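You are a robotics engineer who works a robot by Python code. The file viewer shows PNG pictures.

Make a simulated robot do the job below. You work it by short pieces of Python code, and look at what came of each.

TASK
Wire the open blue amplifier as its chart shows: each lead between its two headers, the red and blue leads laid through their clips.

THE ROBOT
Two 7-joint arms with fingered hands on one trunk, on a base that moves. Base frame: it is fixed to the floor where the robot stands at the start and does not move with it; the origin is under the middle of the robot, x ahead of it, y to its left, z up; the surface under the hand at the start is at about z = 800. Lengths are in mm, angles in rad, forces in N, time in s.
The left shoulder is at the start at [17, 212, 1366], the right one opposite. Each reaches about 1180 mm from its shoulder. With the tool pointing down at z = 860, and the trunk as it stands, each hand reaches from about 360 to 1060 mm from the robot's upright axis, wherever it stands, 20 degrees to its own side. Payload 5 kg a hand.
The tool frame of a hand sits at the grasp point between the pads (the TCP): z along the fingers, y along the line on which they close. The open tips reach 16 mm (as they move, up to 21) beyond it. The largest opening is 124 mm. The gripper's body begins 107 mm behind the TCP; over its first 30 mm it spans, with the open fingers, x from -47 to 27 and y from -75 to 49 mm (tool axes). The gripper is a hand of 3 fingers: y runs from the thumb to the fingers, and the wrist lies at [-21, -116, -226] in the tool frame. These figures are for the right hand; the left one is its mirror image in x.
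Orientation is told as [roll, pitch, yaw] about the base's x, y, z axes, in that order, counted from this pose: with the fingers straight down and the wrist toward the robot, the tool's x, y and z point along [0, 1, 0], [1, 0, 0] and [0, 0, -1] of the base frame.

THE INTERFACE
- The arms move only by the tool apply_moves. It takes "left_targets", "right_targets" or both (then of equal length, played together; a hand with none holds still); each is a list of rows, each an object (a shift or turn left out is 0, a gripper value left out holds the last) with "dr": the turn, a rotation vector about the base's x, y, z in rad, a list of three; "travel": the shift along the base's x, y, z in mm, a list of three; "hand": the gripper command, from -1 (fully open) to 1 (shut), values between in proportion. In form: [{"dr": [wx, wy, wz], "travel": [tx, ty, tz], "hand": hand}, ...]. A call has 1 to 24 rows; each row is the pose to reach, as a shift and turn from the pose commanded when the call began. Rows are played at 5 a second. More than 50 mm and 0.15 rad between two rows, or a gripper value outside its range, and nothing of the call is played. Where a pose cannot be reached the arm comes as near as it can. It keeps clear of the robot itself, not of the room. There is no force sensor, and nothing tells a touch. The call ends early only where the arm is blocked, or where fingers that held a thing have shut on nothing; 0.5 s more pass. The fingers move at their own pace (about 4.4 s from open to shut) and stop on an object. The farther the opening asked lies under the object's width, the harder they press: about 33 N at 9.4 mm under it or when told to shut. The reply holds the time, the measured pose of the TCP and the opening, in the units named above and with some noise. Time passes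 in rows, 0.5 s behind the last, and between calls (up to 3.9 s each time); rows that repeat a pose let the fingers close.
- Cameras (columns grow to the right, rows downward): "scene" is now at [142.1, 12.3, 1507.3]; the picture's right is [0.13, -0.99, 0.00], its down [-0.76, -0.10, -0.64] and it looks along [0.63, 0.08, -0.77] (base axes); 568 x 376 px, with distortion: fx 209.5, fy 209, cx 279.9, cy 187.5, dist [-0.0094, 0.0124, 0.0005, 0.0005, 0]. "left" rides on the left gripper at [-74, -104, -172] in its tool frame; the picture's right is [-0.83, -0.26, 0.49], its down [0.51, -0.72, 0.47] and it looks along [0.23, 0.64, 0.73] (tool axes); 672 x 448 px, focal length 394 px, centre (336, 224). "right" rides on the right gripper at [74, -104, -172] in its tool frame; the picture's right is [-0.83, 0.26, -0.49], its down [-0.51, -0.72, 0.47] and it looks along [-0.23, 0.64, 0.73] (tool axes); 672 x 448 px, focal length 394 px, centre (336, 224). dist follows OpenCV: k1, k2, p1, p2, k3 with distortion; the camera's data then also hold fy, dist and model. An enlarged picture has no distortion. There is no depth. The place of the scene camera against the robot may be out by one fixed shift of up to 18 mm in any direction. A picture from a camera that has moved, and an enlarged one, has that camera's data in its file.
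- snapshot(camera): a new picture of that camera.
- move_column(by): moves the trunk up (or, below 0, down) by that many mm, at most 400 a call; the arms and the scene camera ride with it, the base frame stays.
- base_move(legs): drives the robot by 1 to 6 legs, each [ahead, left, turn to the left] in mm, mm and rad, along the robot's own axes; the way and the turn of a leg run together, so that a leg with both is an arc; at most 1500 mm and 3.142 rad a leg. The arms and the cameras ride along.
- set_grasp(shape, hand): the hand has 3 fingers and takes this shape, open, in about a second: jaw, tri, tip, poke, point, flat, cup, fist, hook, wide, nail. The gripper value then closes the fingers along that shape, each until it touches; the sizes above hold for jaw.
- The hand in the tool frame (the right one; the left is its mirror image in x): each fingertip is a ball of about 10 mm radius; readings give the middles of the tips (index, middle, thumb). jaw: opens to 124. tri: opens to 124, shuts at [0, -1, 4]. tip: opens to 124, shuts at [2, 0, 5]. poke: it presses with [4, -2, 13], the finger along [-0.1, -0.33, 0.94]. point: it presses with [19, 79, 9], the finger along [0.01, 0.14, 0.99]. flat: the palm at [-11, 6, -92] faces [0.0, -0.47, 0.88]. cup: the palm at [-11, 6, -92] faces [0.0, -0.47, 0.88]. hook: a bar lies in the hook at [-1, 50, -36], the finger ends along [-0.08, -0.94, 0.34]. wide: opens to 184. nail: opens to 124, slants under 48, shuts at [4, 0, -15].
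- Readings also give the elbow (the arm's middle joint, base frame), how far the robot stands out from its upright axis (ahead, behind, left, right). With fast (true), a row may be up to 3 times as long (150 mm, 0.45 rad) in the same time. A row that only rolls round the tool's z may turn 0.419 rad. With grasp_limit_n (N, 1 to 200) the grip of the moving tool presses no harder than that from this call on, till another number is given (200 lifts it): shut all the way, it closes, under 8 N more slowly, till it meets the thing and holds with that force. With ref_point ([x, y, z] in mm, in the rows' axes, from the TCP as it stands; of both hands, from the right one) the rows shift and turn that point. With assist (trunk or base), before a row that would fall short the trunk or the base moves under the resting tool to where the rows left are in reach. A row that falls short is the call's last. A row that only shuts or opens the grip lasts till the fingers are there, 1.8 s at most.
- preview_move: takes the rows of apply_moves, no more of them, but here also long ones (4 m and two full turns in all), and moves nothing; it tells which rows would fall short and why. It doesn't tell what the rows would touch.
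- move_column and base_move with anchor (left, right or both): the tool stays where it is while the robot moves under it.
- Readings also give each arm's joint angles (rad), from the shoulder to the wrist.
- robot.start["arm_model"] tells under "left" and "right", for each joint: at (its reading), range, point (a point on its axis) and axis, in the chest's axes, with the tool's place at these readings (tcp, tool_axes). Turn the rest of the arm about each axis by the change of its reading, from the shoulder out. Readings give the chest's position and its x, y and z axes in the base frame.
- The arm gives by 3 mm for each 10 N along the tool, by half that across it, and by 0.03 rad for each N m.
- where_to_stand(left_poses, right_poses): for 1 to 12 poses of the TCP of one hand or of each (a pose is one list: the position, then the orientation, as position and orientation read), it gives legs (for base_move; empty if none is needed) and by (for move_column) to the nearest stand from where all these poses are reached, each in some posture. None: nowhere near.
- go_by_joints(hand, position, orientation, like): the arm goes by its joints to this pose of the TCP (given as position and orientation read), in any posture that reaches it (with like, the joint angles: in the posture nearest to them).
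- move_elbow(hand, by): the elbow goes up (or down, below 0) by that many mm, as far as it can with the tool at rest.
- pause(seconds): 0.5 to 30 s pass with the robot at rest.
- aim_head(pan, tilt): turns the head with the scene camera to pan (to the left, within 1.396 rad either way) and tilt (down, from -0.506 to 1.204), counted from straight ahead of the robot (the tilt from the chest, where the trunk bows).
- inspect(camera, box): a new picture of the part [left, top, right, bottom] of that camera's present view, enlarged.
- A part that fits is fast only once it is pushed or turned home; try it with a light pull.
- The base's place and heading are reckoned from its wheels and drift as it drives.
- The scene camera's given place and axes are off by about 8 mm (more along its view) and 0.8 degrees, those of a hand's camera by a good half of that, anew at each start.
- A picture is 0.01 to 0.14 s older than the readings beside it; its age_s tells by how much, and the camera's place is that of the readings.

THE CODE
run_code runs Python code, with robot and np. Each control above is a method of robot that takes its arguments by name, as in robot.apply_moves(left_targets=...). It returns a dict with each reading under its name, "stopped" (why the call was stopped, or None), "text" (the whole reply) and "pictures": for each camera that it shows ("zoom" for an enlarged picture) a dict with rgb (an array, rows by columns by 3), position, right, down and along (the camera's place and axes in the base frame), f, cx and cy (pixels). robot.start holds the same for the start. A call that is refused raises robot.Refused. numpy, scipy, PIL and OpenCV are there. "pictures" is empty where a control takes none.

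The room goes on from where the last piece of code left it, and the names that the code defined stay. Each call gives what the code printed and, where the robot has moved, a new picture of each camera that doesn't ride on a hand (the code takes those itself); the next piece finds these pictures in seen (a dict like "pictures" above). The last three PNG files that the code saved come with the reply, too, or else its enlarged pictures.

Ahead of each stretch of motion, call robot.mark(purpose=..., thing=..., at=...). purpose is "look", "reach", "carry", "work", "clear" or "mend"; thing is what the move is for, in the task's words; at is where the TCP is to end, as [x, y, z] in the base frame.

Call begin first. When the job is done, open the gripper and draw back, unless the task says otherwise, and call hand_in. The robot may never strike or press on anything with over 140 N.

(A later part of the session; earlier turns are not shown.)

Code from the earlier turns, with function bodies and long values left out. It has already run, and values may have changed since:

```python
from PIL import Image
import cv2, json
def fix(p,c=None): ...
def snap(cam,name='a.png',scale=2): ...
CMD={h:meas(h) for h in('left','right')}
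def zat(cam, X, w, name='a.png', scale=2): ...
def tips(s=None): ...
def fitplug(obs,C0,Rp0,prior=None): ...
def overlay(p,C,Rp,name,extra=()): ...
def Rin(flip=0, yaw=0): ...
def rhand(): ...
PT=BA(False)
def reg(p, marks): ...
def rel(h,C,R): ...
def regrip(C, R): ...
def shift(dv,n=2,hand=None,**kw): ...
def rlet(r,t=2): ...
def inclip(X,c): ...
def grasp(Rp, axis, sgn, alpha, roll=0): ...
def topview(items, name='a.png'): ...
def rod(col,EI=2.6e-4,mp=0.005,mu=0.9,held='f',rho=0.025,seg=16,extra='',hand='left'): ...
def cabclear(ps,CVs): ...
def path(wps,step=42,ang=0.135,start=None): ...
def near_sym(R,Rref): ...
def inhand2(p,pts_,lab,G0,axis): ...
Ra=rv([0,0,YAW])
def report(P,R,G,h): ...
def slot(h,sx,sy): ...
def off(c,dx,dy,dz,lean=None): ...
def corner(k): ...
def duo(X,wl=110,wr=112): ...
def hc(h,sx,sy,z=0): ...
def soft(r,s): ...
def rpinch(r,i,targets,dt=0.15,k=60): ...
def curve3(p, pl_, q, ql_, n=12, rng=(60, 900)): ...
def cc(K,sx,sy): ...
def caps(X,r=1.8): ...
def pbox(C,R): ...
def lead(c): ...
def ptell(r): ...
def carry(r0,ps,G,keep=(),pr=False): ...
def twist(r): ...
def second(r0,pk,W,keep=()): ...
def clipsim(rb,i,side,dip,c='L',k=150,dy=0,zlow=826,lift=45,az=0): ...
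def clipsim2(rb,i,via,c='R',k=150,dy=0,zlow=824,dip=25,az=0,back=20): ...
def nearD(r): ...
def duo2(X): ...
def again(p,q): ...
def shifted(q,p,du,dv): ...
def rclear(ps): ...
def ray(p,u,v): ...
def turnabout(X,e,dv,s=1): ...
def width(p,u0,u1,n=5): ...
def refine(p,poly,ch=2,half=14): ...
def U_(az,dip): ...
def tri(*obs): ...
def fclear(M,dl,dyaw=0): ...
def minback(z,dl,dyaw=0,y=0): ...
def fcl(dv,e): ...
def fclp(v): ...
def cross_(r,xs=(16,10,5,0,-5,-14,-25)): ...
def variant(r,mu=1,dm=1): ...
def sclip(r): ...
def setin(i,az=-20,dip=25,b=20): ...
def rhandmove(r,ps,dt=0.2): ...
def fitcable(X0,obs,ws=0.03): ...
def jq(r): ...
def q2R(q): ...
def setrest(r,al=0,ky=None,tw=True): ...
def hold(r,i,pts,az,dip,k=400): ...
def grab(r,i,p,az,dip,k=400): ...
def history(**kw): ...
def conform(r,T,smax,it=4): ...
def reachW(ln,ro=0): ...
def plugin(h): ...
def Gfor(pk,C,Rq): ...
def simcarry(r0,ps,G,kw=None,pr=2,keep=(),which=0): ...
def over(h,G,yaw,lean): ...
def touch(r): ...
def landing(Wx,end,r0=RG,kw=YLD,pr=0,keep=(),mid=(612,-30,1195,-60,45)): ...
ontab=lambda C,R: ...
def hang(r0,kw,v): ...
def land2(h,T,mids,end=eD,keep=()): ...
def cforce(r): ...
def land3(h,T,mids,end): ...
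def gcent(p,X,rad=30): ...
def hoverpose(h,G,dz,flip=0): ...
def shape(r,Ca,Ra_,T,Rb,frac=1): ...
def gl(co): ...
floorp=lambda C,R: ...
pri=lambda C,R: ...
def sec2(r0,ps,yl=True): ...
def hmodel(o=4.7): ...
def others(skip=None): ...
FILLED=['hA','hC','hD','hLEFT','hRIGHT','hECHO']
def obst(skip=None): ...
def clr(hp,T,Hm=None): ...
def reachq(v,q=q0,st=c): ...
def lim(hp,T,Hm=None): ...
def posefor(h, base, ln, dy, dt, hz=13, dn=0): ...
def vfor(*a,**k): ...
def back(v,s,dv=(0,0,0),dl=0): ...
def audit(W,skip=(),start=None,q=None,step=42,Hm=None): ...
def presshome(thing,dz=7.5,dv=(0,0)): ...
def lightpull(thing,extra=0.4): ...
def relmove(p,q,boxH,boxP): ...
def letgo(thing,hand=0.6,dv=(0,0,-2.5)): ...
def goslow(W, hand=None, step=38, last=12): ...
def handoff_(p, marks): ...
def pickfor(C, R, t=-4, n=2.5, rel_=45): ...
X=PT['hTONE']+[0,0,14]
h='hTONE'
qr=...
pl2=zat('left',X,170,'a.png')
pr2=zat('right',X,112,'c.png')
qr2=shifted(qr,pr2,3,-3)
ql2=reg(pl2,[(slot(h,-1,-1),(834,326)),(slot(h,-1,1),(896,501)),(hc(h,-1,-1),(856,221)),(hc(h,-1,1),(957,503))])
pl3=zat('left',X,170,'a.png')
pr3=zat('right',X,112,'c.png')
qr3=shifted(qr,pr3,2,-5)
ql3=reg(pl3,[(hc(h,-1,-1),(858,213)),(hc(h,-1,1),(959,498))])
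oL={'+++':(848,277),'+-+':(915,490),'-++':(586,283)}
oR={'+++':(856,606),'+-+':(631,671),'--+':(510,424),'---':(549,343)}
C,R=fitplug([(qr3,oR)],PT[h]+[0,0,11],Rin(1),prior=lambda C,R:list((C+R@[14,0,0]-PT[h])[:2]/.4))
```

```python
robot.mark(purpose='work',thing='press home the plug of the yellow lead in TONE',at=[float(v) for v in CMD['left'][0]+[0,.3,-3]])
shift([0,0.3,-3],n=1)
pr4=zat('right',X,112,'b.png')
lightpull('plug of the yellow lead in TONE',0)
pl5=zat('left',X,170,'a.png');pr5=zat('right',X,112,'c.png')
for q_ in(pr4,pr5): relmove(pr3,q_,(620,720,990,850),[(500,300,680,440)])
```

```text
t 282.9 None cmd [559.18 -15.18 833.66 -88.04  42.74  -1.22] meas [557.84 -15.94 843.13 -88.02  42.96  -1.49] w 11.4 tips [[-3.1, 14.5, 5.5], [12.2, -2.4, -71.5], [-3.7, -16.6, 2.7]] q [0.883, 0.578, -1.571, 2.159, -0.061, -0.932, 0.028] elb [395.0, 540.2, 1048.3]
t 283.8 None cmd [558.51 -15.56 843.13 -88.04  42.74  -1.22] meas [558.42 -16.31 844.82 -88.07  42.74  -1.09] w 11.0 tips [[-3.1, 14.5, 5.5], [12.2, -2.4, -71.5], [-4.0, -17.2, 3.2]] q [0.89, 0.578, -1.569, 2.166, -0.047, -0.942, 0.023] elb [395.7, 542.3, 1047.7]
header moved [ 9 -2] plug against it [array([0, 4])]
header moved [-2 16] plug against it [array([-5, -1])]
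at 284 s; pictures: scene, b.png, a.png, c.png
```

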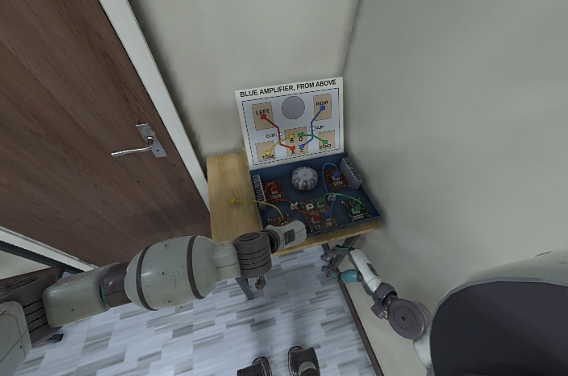

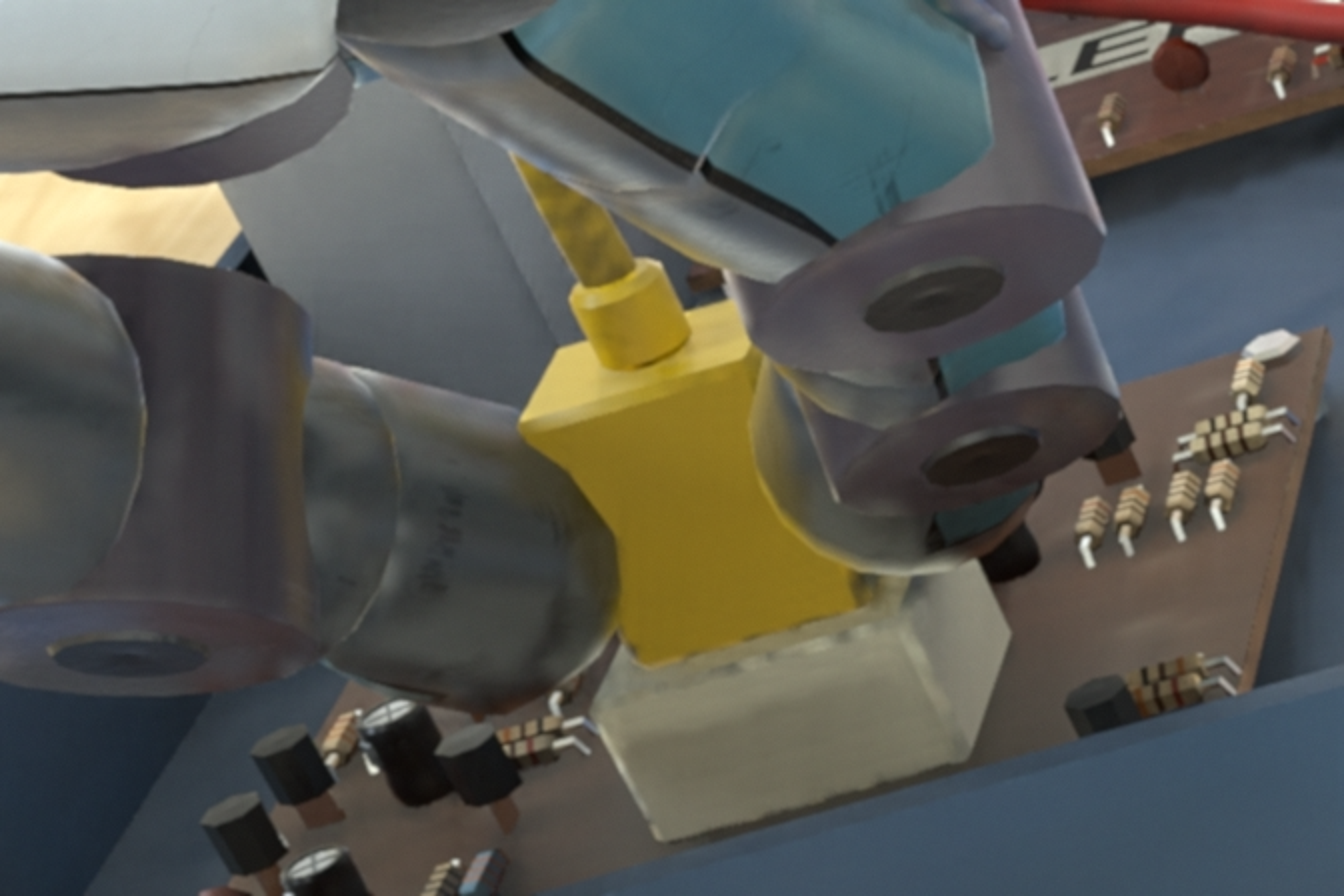

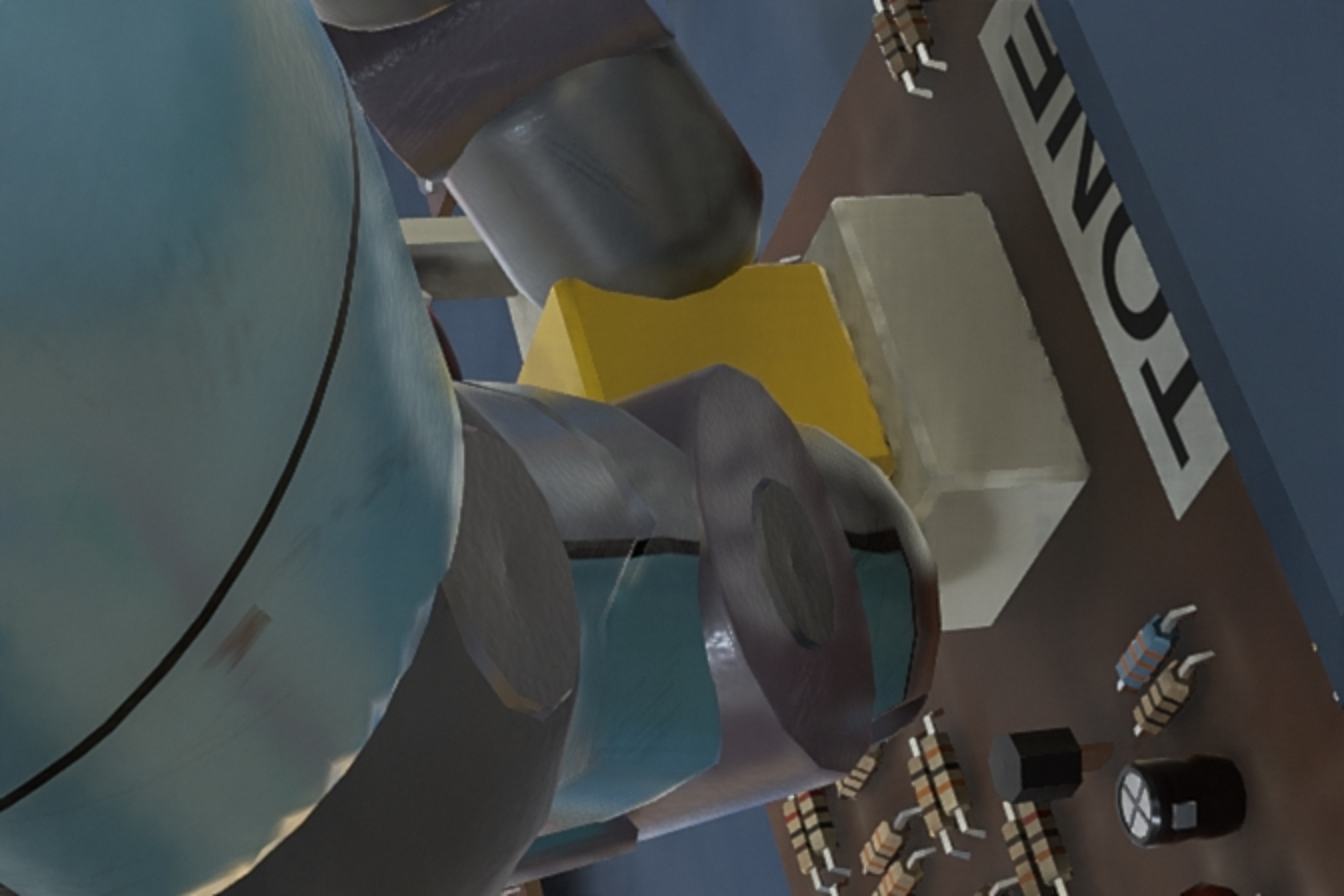

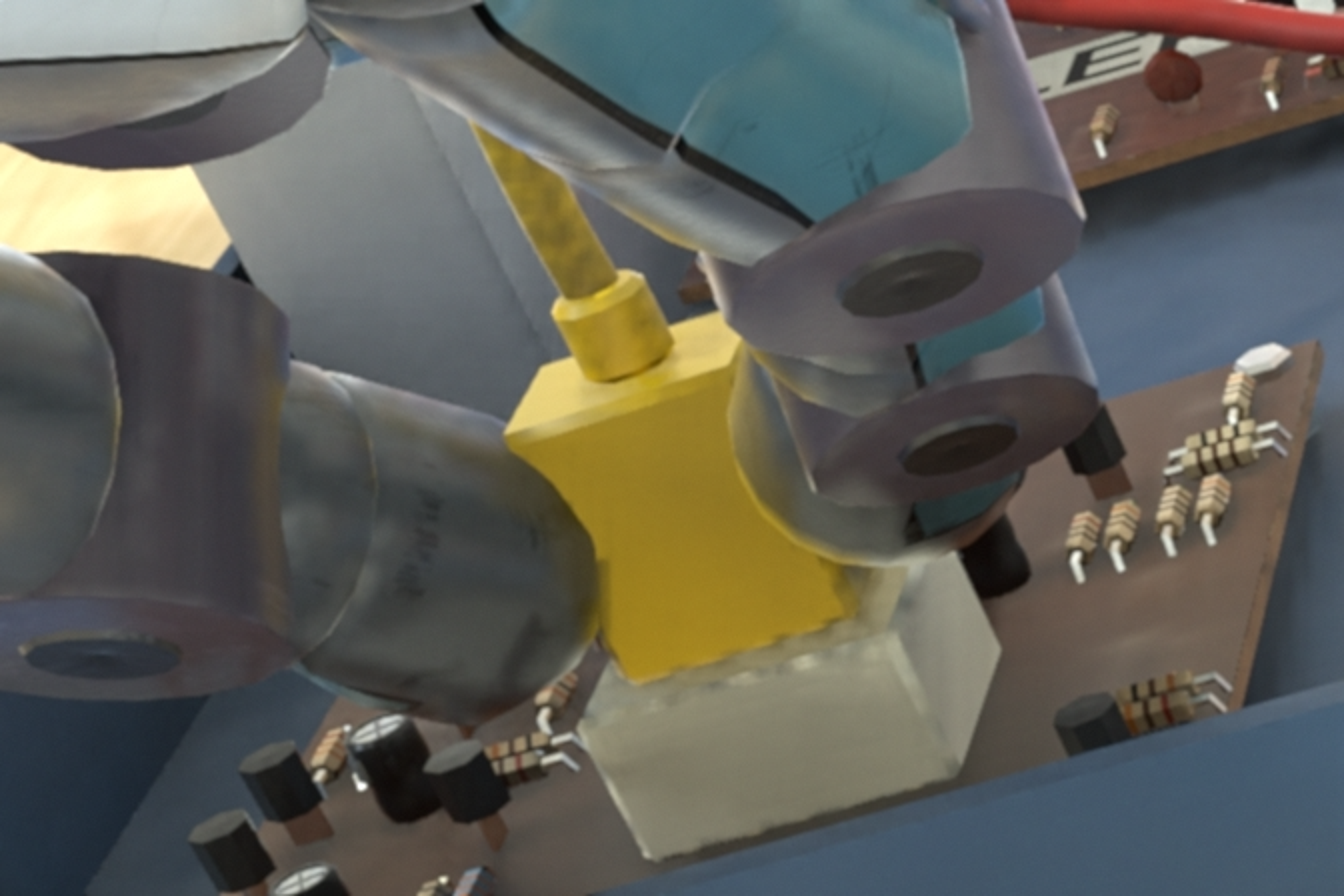

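```python
letgo('plug of the yellow lead in TONE',0.6,dv=(0,0,-2.0))
if 'hTONE' not in FILLED: FILLED.append('hTONE')
pr6=zat('right',X,112,'c.png');relmove(pr3,pr6,(620,720,990,850),[(500,300,680,440)])
ps6=zat('scene',np.array([720,155,810.]),40,'b.png')
pl6=snap('left','a.png')
```

```text
t 285.5 None cmd [558.51 -15.56 841.13 -88.04  42.74  -1.22] meas [558.52 -14.51 843.92 -88.07  42.74  -1.09] w 24.3 tips [[-2.3, 22.4, 6.1], [12.5, -5.7, -60.2], [0.8, -23.0, 4.3]] q [0.887, 0.578, -1.569, 2.162, -0.049, -0.941, 0.024] elb [392.4, 541.7, 1047.3]
header moved [-1  9] plug against it [array([-8, -5])]
at 285 s; pictures: scene, c.png, b.png, a.png
```

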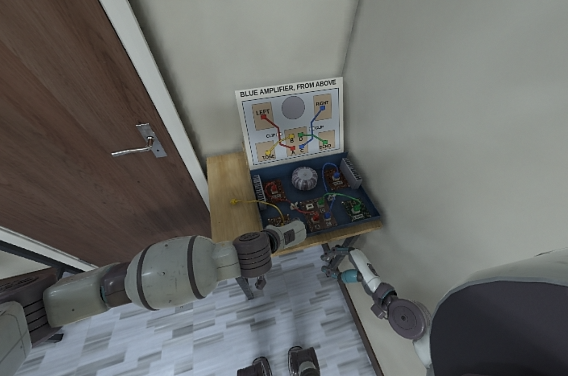

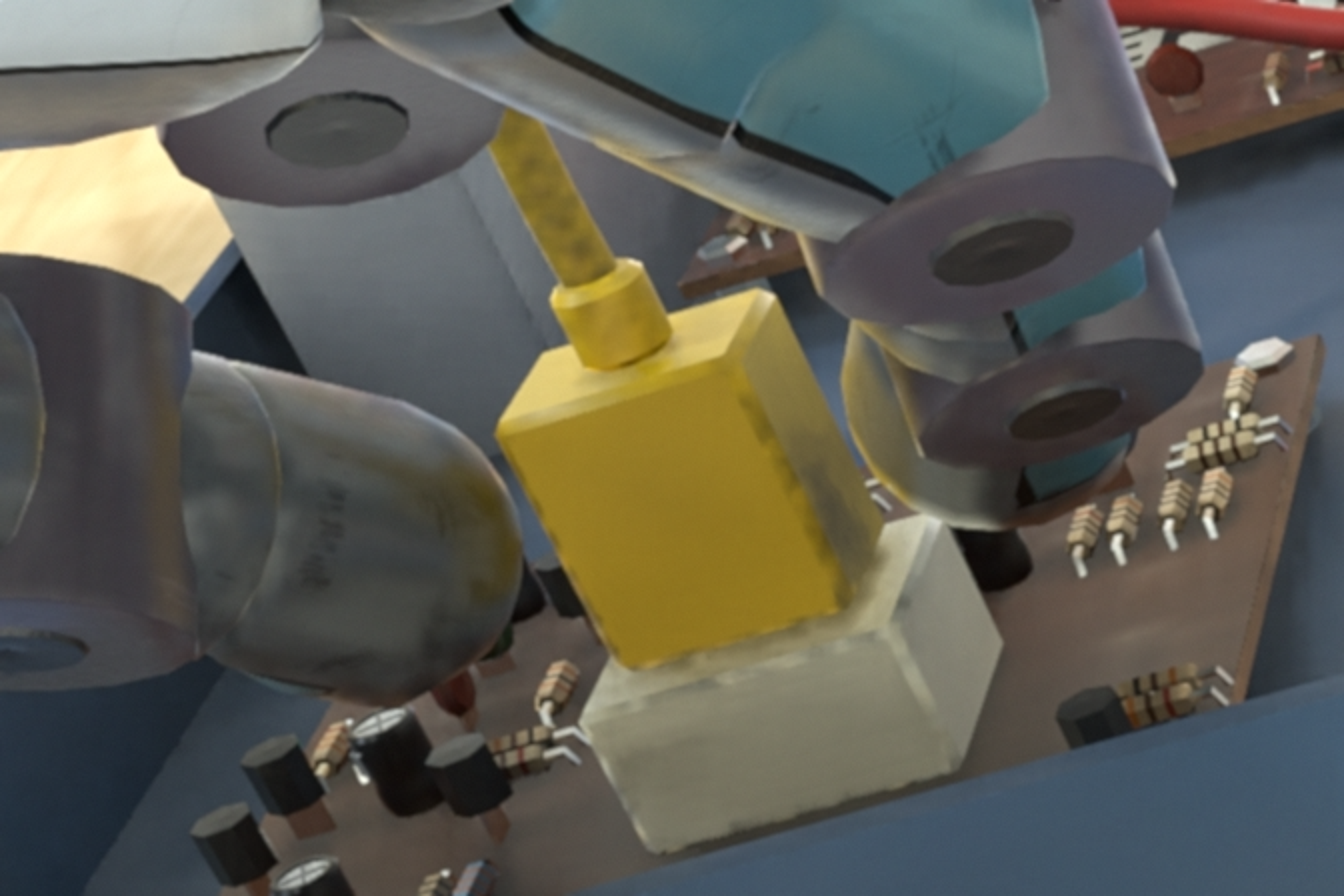

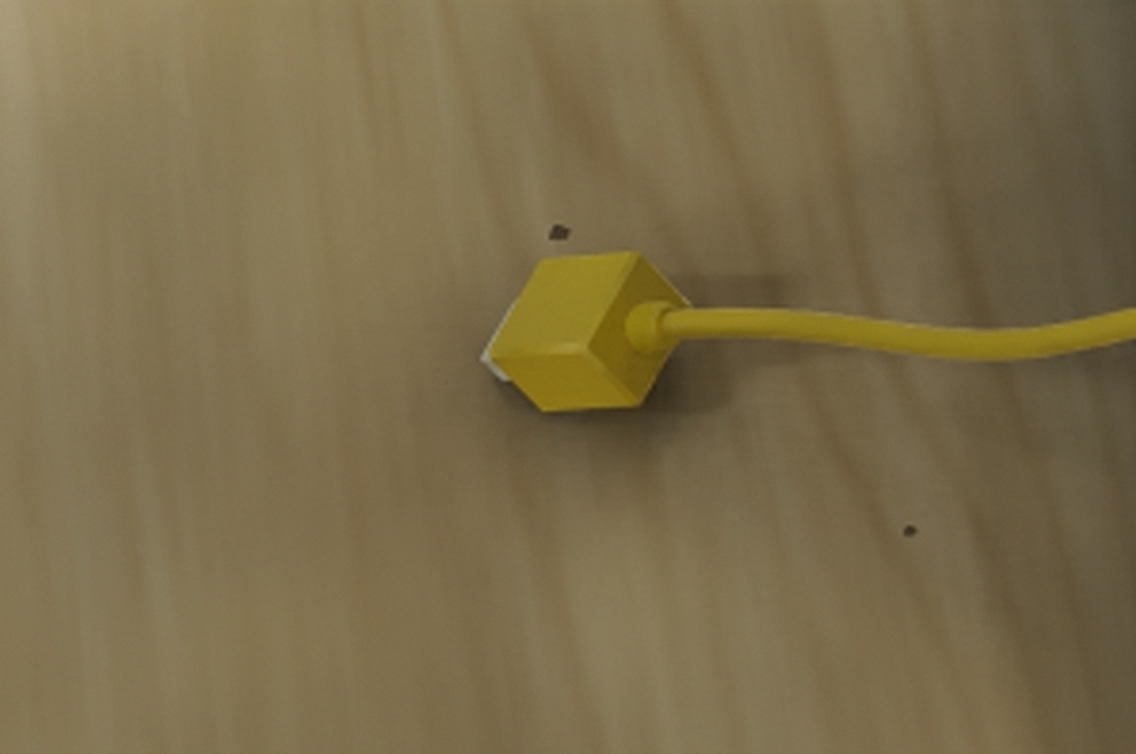

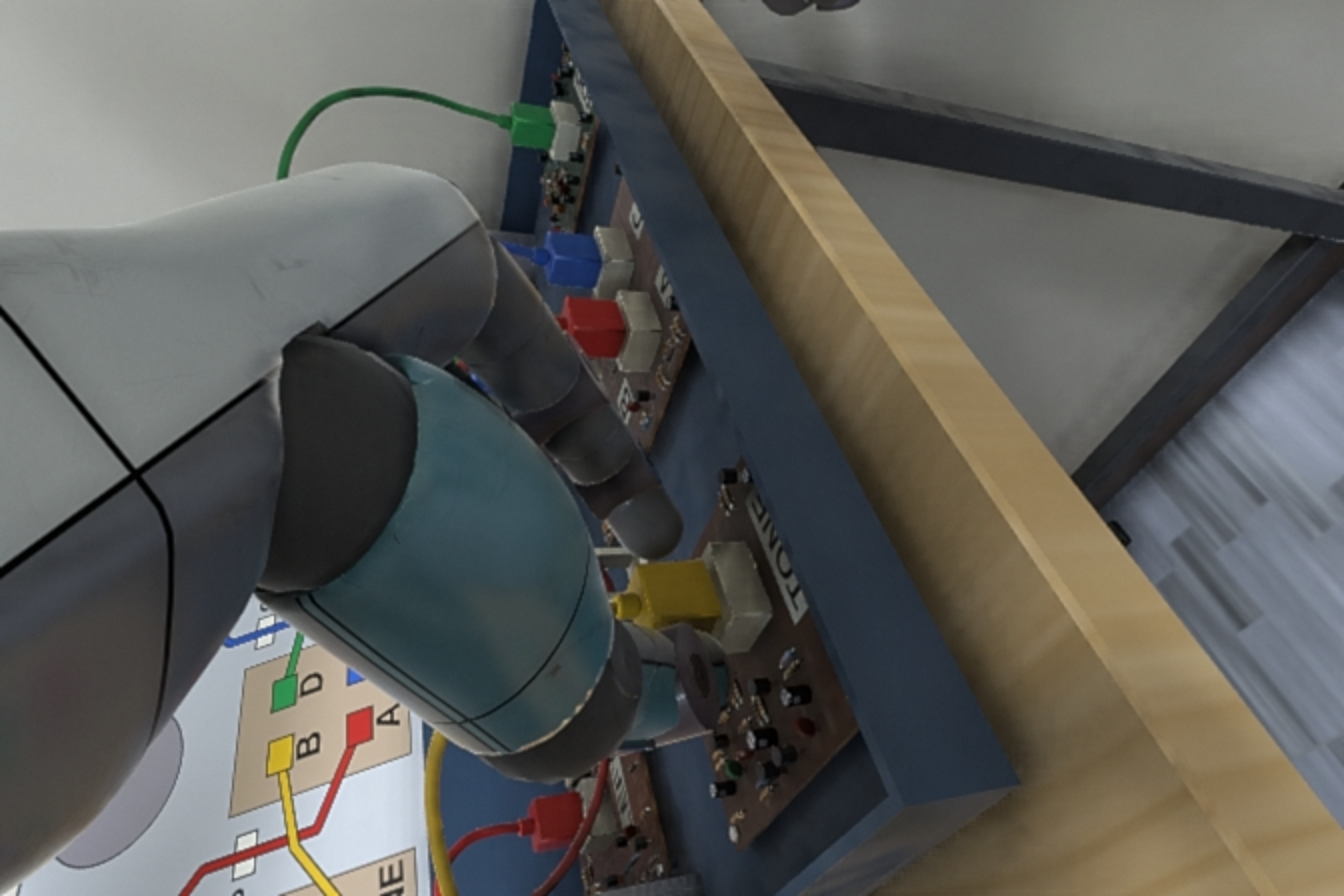

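```python
qr6=shifted(qr,pr6,1,4)
oR={'+++':(846,610),'+-+':(626,675),'--+':(493,430),'---':(540,351),'-++':(731,360),'-+-':(767,284),'++-':(884,524)}
C,R=fitplug([(qr6,oR)],PT[h]+[0,0,11],Rin(1),prior=lambda C,R:list((C+R@[14,0,0]-PT[h])[:2]/.4));tip,e=rel(h,C,R)
pl6=zat('left',X,170,'a.png')
pr7=zat('right',np.array([710,160,810.]),112,'c.png')
pr8=snap('right','b.png')
```

```text
fit rms mm 0.17 max 0.44
tongue tip from slot [ 0.03 -0.11 -7.33] centre [ 0.01 -0.06 10.67] turn xyz [-0.15 -0.07 -0.39]
at 285 s; pictures: a.png, c.png, b.png
```

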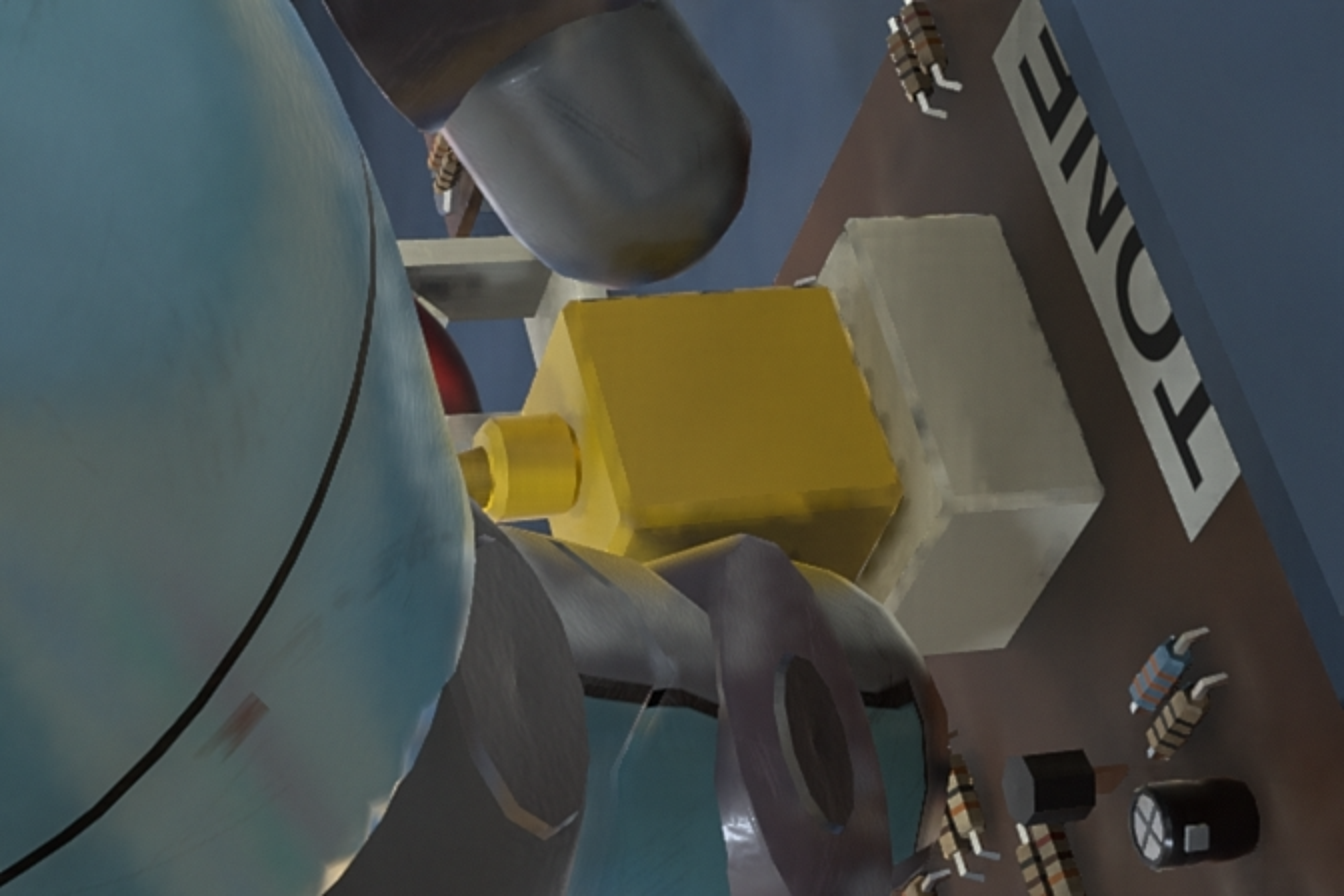

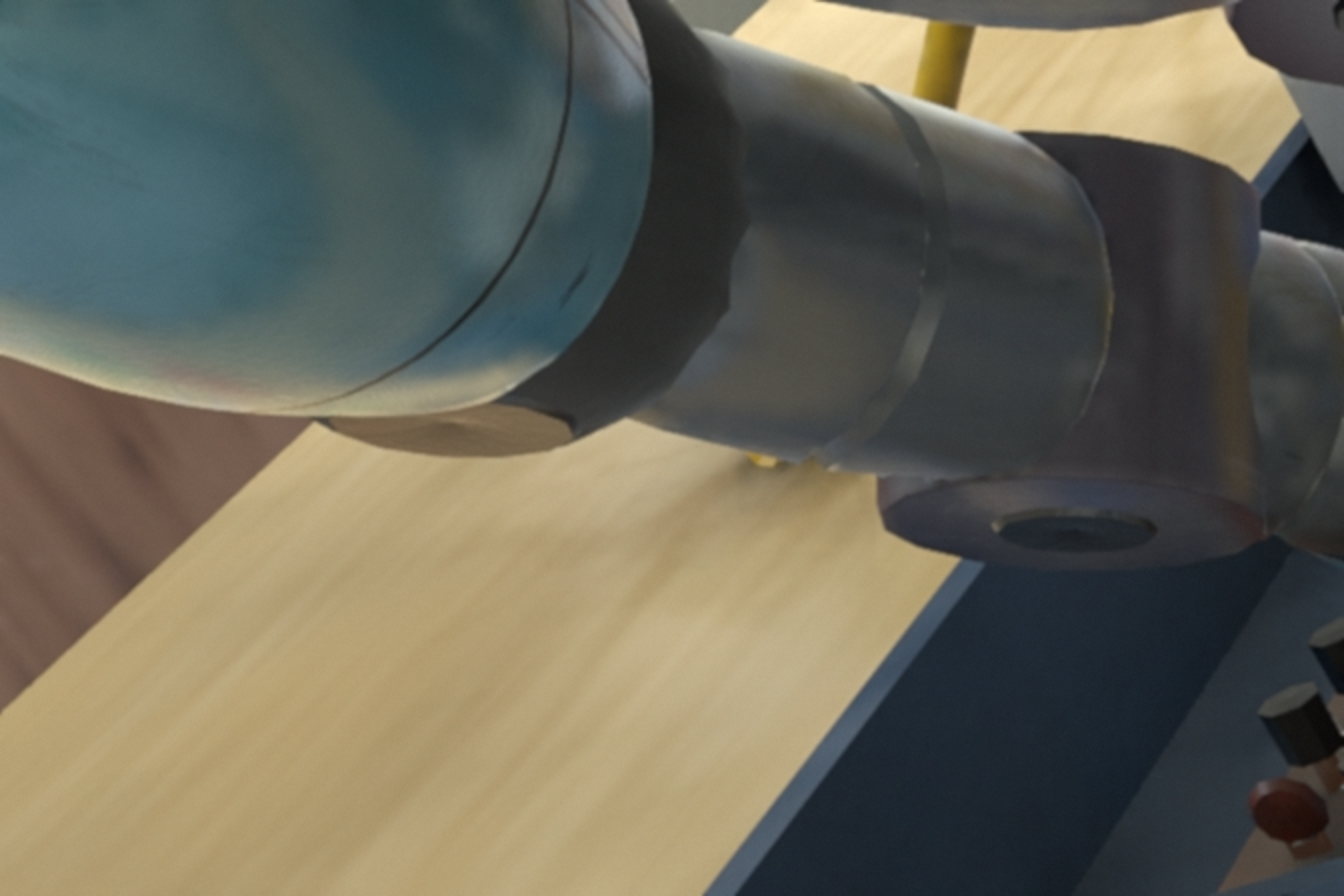

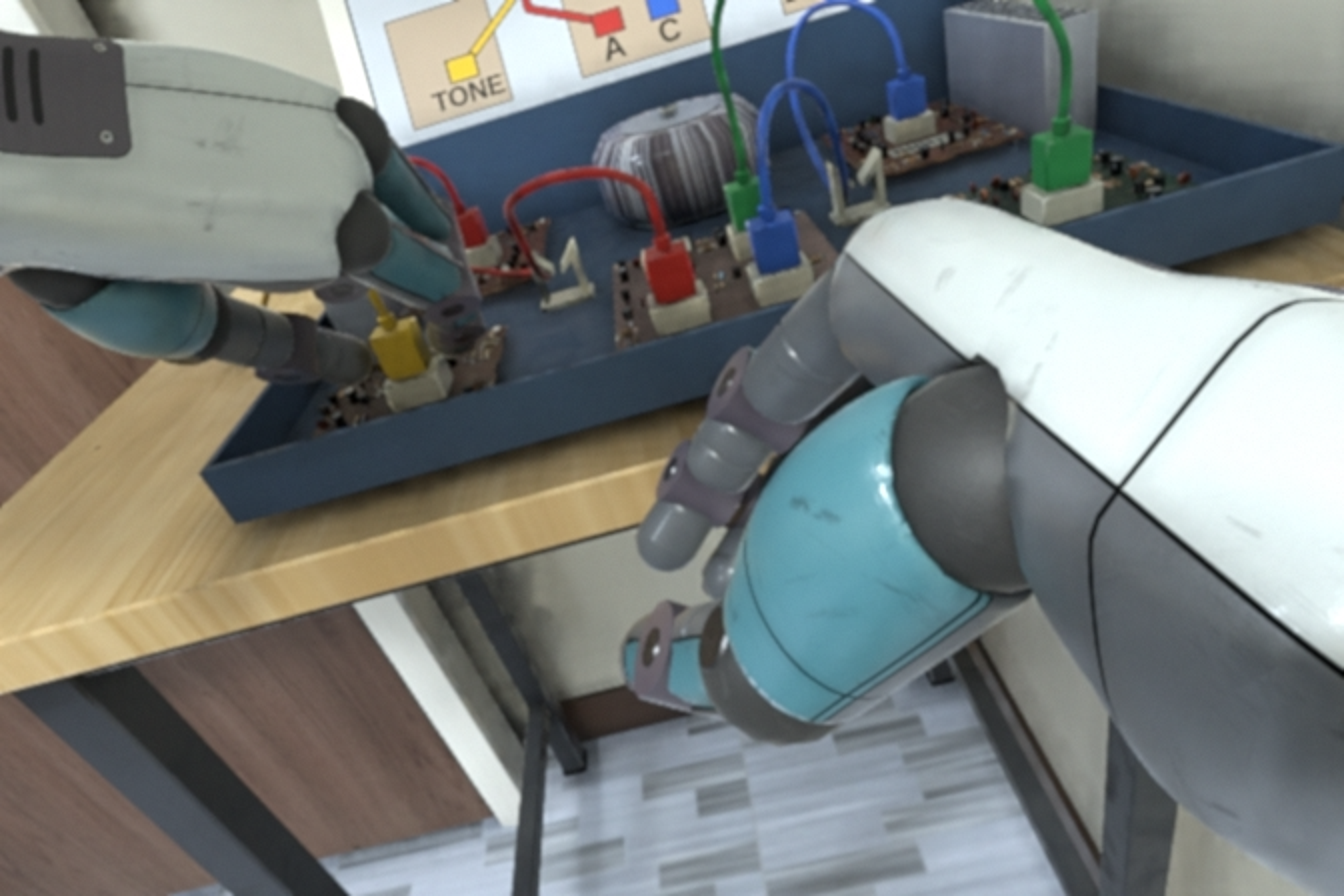

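```python
ql6=reg(pl6,[(hc(h,-1,-1),(850,217)),(hc(h,-1,1),(952,502))])
oL={'+++':(830,286),'+-+':(905,494),'-++':(568,300),'--+':(631,521)}
C,R=fitplug([(ql6,oL),(qr6,oR)],PT[h]+[0,0,11],Rin(1));tip,e=rel(h,C,R)
C,R=fitplug([(ql6,oL)],PT[h]+[0,0,11],Rin(1),prior=lambda C,R:list((C+R@[14,0,0]-PT[h])[:2]/.4));tip,e=rel(h,C,R)
a_=zat('left',PT[h]+[-5,0,0],112,'a.png');overlay(reg(a_,[]) if False else fix(a_),PT[h]+[0,0,10],Rin(1),'t.png')
def crop(p,box,k=4):
    im=np.asarray(p['rgb']).astype(np.uint8)[box[1]//2:box[3]//2,box[0]//2:box[2]//2];return cv2.resize(im,None,fx=k,fy=k,interpolation=cv2.INTER_CUBIC)
Image.fromarray(np.vstack([np.hstack([crop(pr3,(560,480,960,740),3),crop(pr4,(569,478,969,738),3)]),np.hstack([crop(pr5,(558,496,958,756),3),crop(pr6,(559,489,959,749),3)])])).save('b.png')
b_=zat('left',PT['hA']+[0,-20,5],112,'c.png')
Image.fromarray(cv2.resize(np.asarray(a_['rgb']).astype(np.uint8),None,fx=2,fy=2,interpolation=cv2.INTER_CUBIC)).save('a.png')
```

```text
left reg [-0.22  0.34 -0.23 -0.19 -0.13  0.1 ] res [ 0.03 -0.44 -0.08  0.48]
fit rms mm 0.17 max 0.44
tongue tip from slot [ 0.52  0.08 -7.54] centre [ 0.69  0.19 10.46] turn xyz [-0.36  0.54 -0.03]
fit rms mm 0.08 max 0.18
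tongue tip from slot [ 0.12  0.23 -7.44] centre [ 0.53  0.35 10.55] turn xyz [-0.4   1.3   0.66]
at 285 s; pictures: b.png, c.png, a.png
```

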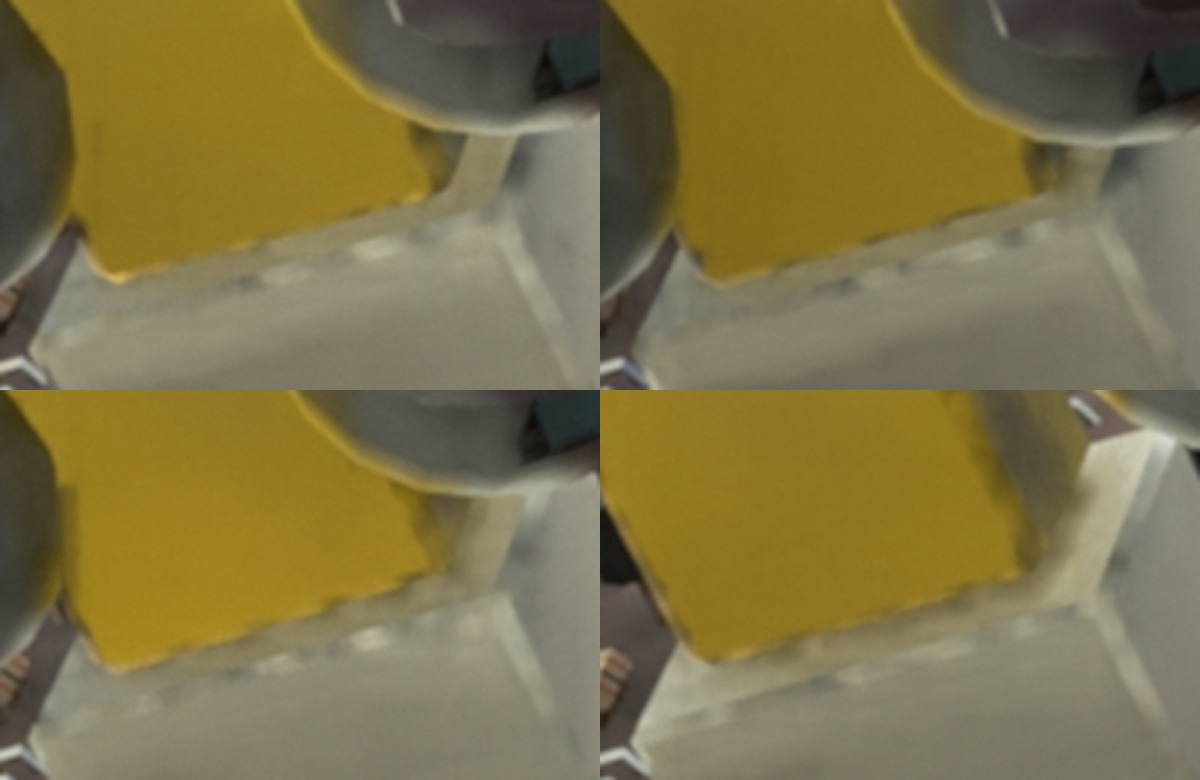

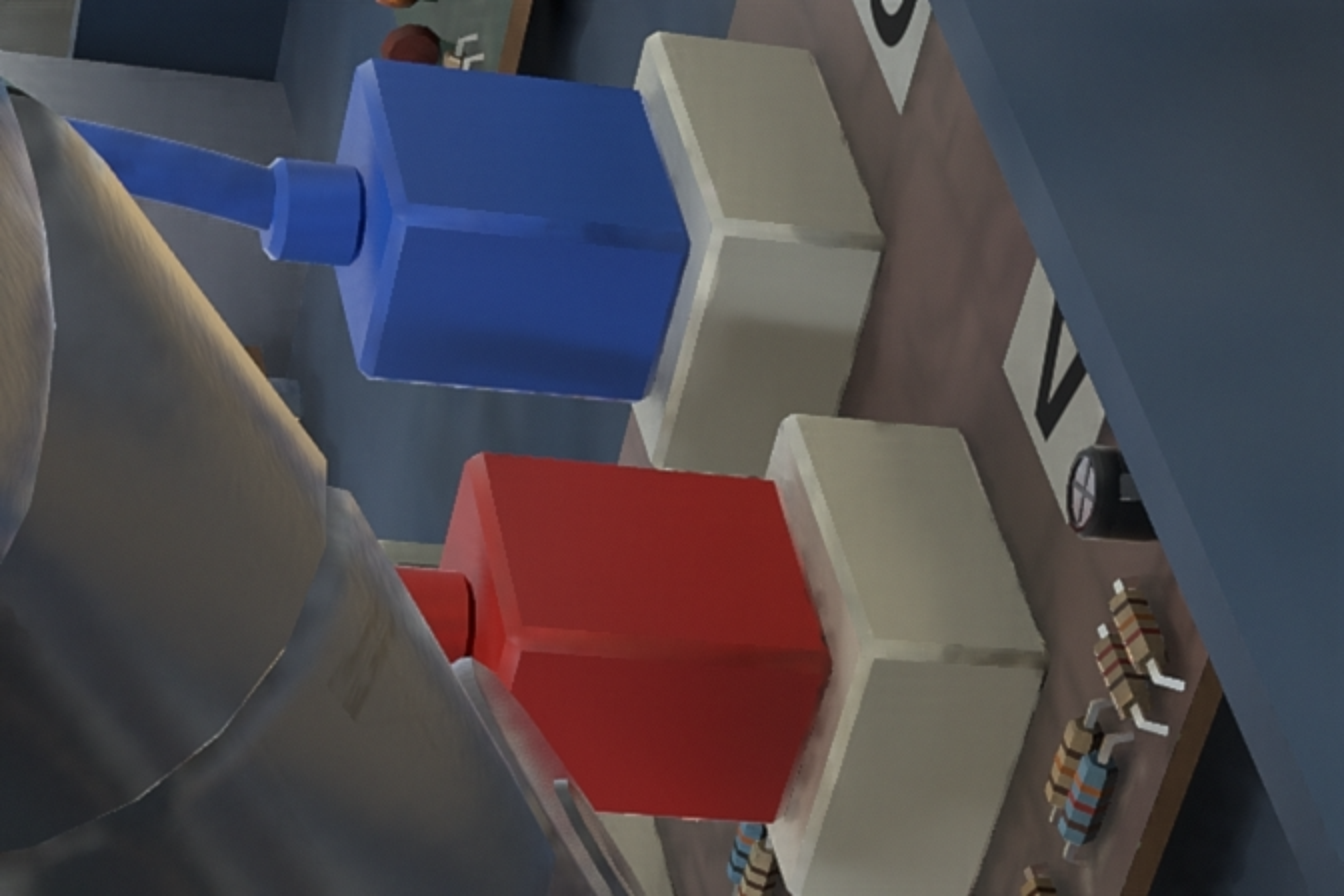

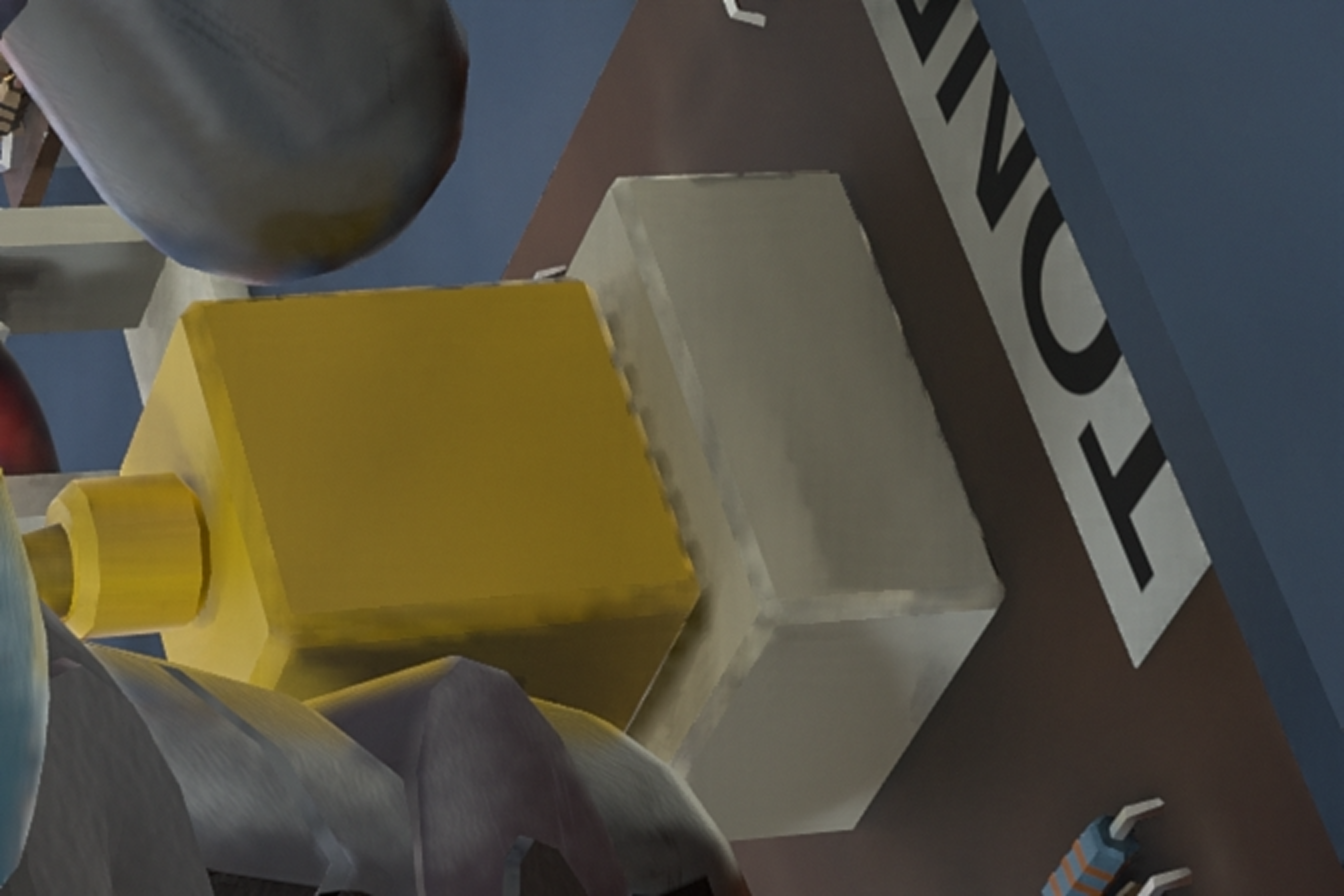

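```python
for hh,mk,ob in(('hA',[((-1,-1),(795,414)),((-1,1),(868,652))],{'+++':(775,481),'+-+':(835,657),'-++':(477,452),'--+':(508,644),'+--':(777,823)}),
                ('hC',[((-1,-1),(653,31)),((-1,1),(717,229)),((1,1),(657,468))],{'+++':(640,92),'+-+':(692,241),'-++':(366,58),'--+':(399,214),'+--':(643,403),'---':(363,379)})):
    q_=reg(b_,[(hc(hh,*k),u) for k,u in mk]);C,R=fitplug([(q_,ob)],PT[hh]+[0,0,10],Rin(1),prior=lambda C,R:list((C+R@[14,0,0]-PT[hh])[:2]/.4));rel(hh,C,R)
q_=reg(a_,[(hc(h,-1,-1),(617,177)),(hc(h,-1,1),(770,612))]);C,R=fitplug([(q_,{'+++':(590,279),'+-+':(702,594),'-++':(187,301),'--+':(281,640)})],PT[h]+[0,0,10],Rin(1),prior=lambda C,R:list((C+R@[14,0,0]-PT[h])[:2]/.4));rel(h,C,R)
```

```text
left reg [-0.19 -0.09 -0.03 -0.14 -0.87 -0.88] res [-2.52  0.85  2.35 -0.82]
fit rms mm 0.21 max 0.37
tongue tip from slot [-0.23 -0.11 -7.8 ] centre [ 0.15 -0.48 10.19] turn xyz [ 1.18  1.24 -2.28]
left reg [-0.09  0.01 -0.25 -0.29 -0.47 -0.19] res [-0.76  0.53  1.51 -1.46 -0.84  0.99]
fit rms mm 0.13 max 0.28
tongue tip from slot [-0.03 -0.1  -7.94] centre [-0.01 -0.14 10.06] turn xyz [ 0.15  0.05 -1.86]
left reg [-0.12  0.23 -0.21 -0.16 -0.19 -0.09] res [-0.34 -0.15  0.3   0.17]
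fit rms mm 0.08 max 0.18
tongue tip from slot [-0.1   0.12 -7.7 ] centre [ 0.67  0.12 10.28] turn xyz [0.01 2.46 0.58]
at 285 s; pictures: none, as the robot has not moved
```

```python
a_=zat('right',PT['hA']+[0,-20,5],112,'a.png');c_=zat('right',PT['hTONE']+[0,0,5],112,'c.png');b_=zat('right',PT['hECHO']+[0,0,5],112,'b.png')
```

```text
at 285 s; pictures: a.png, c.png, b.png
```

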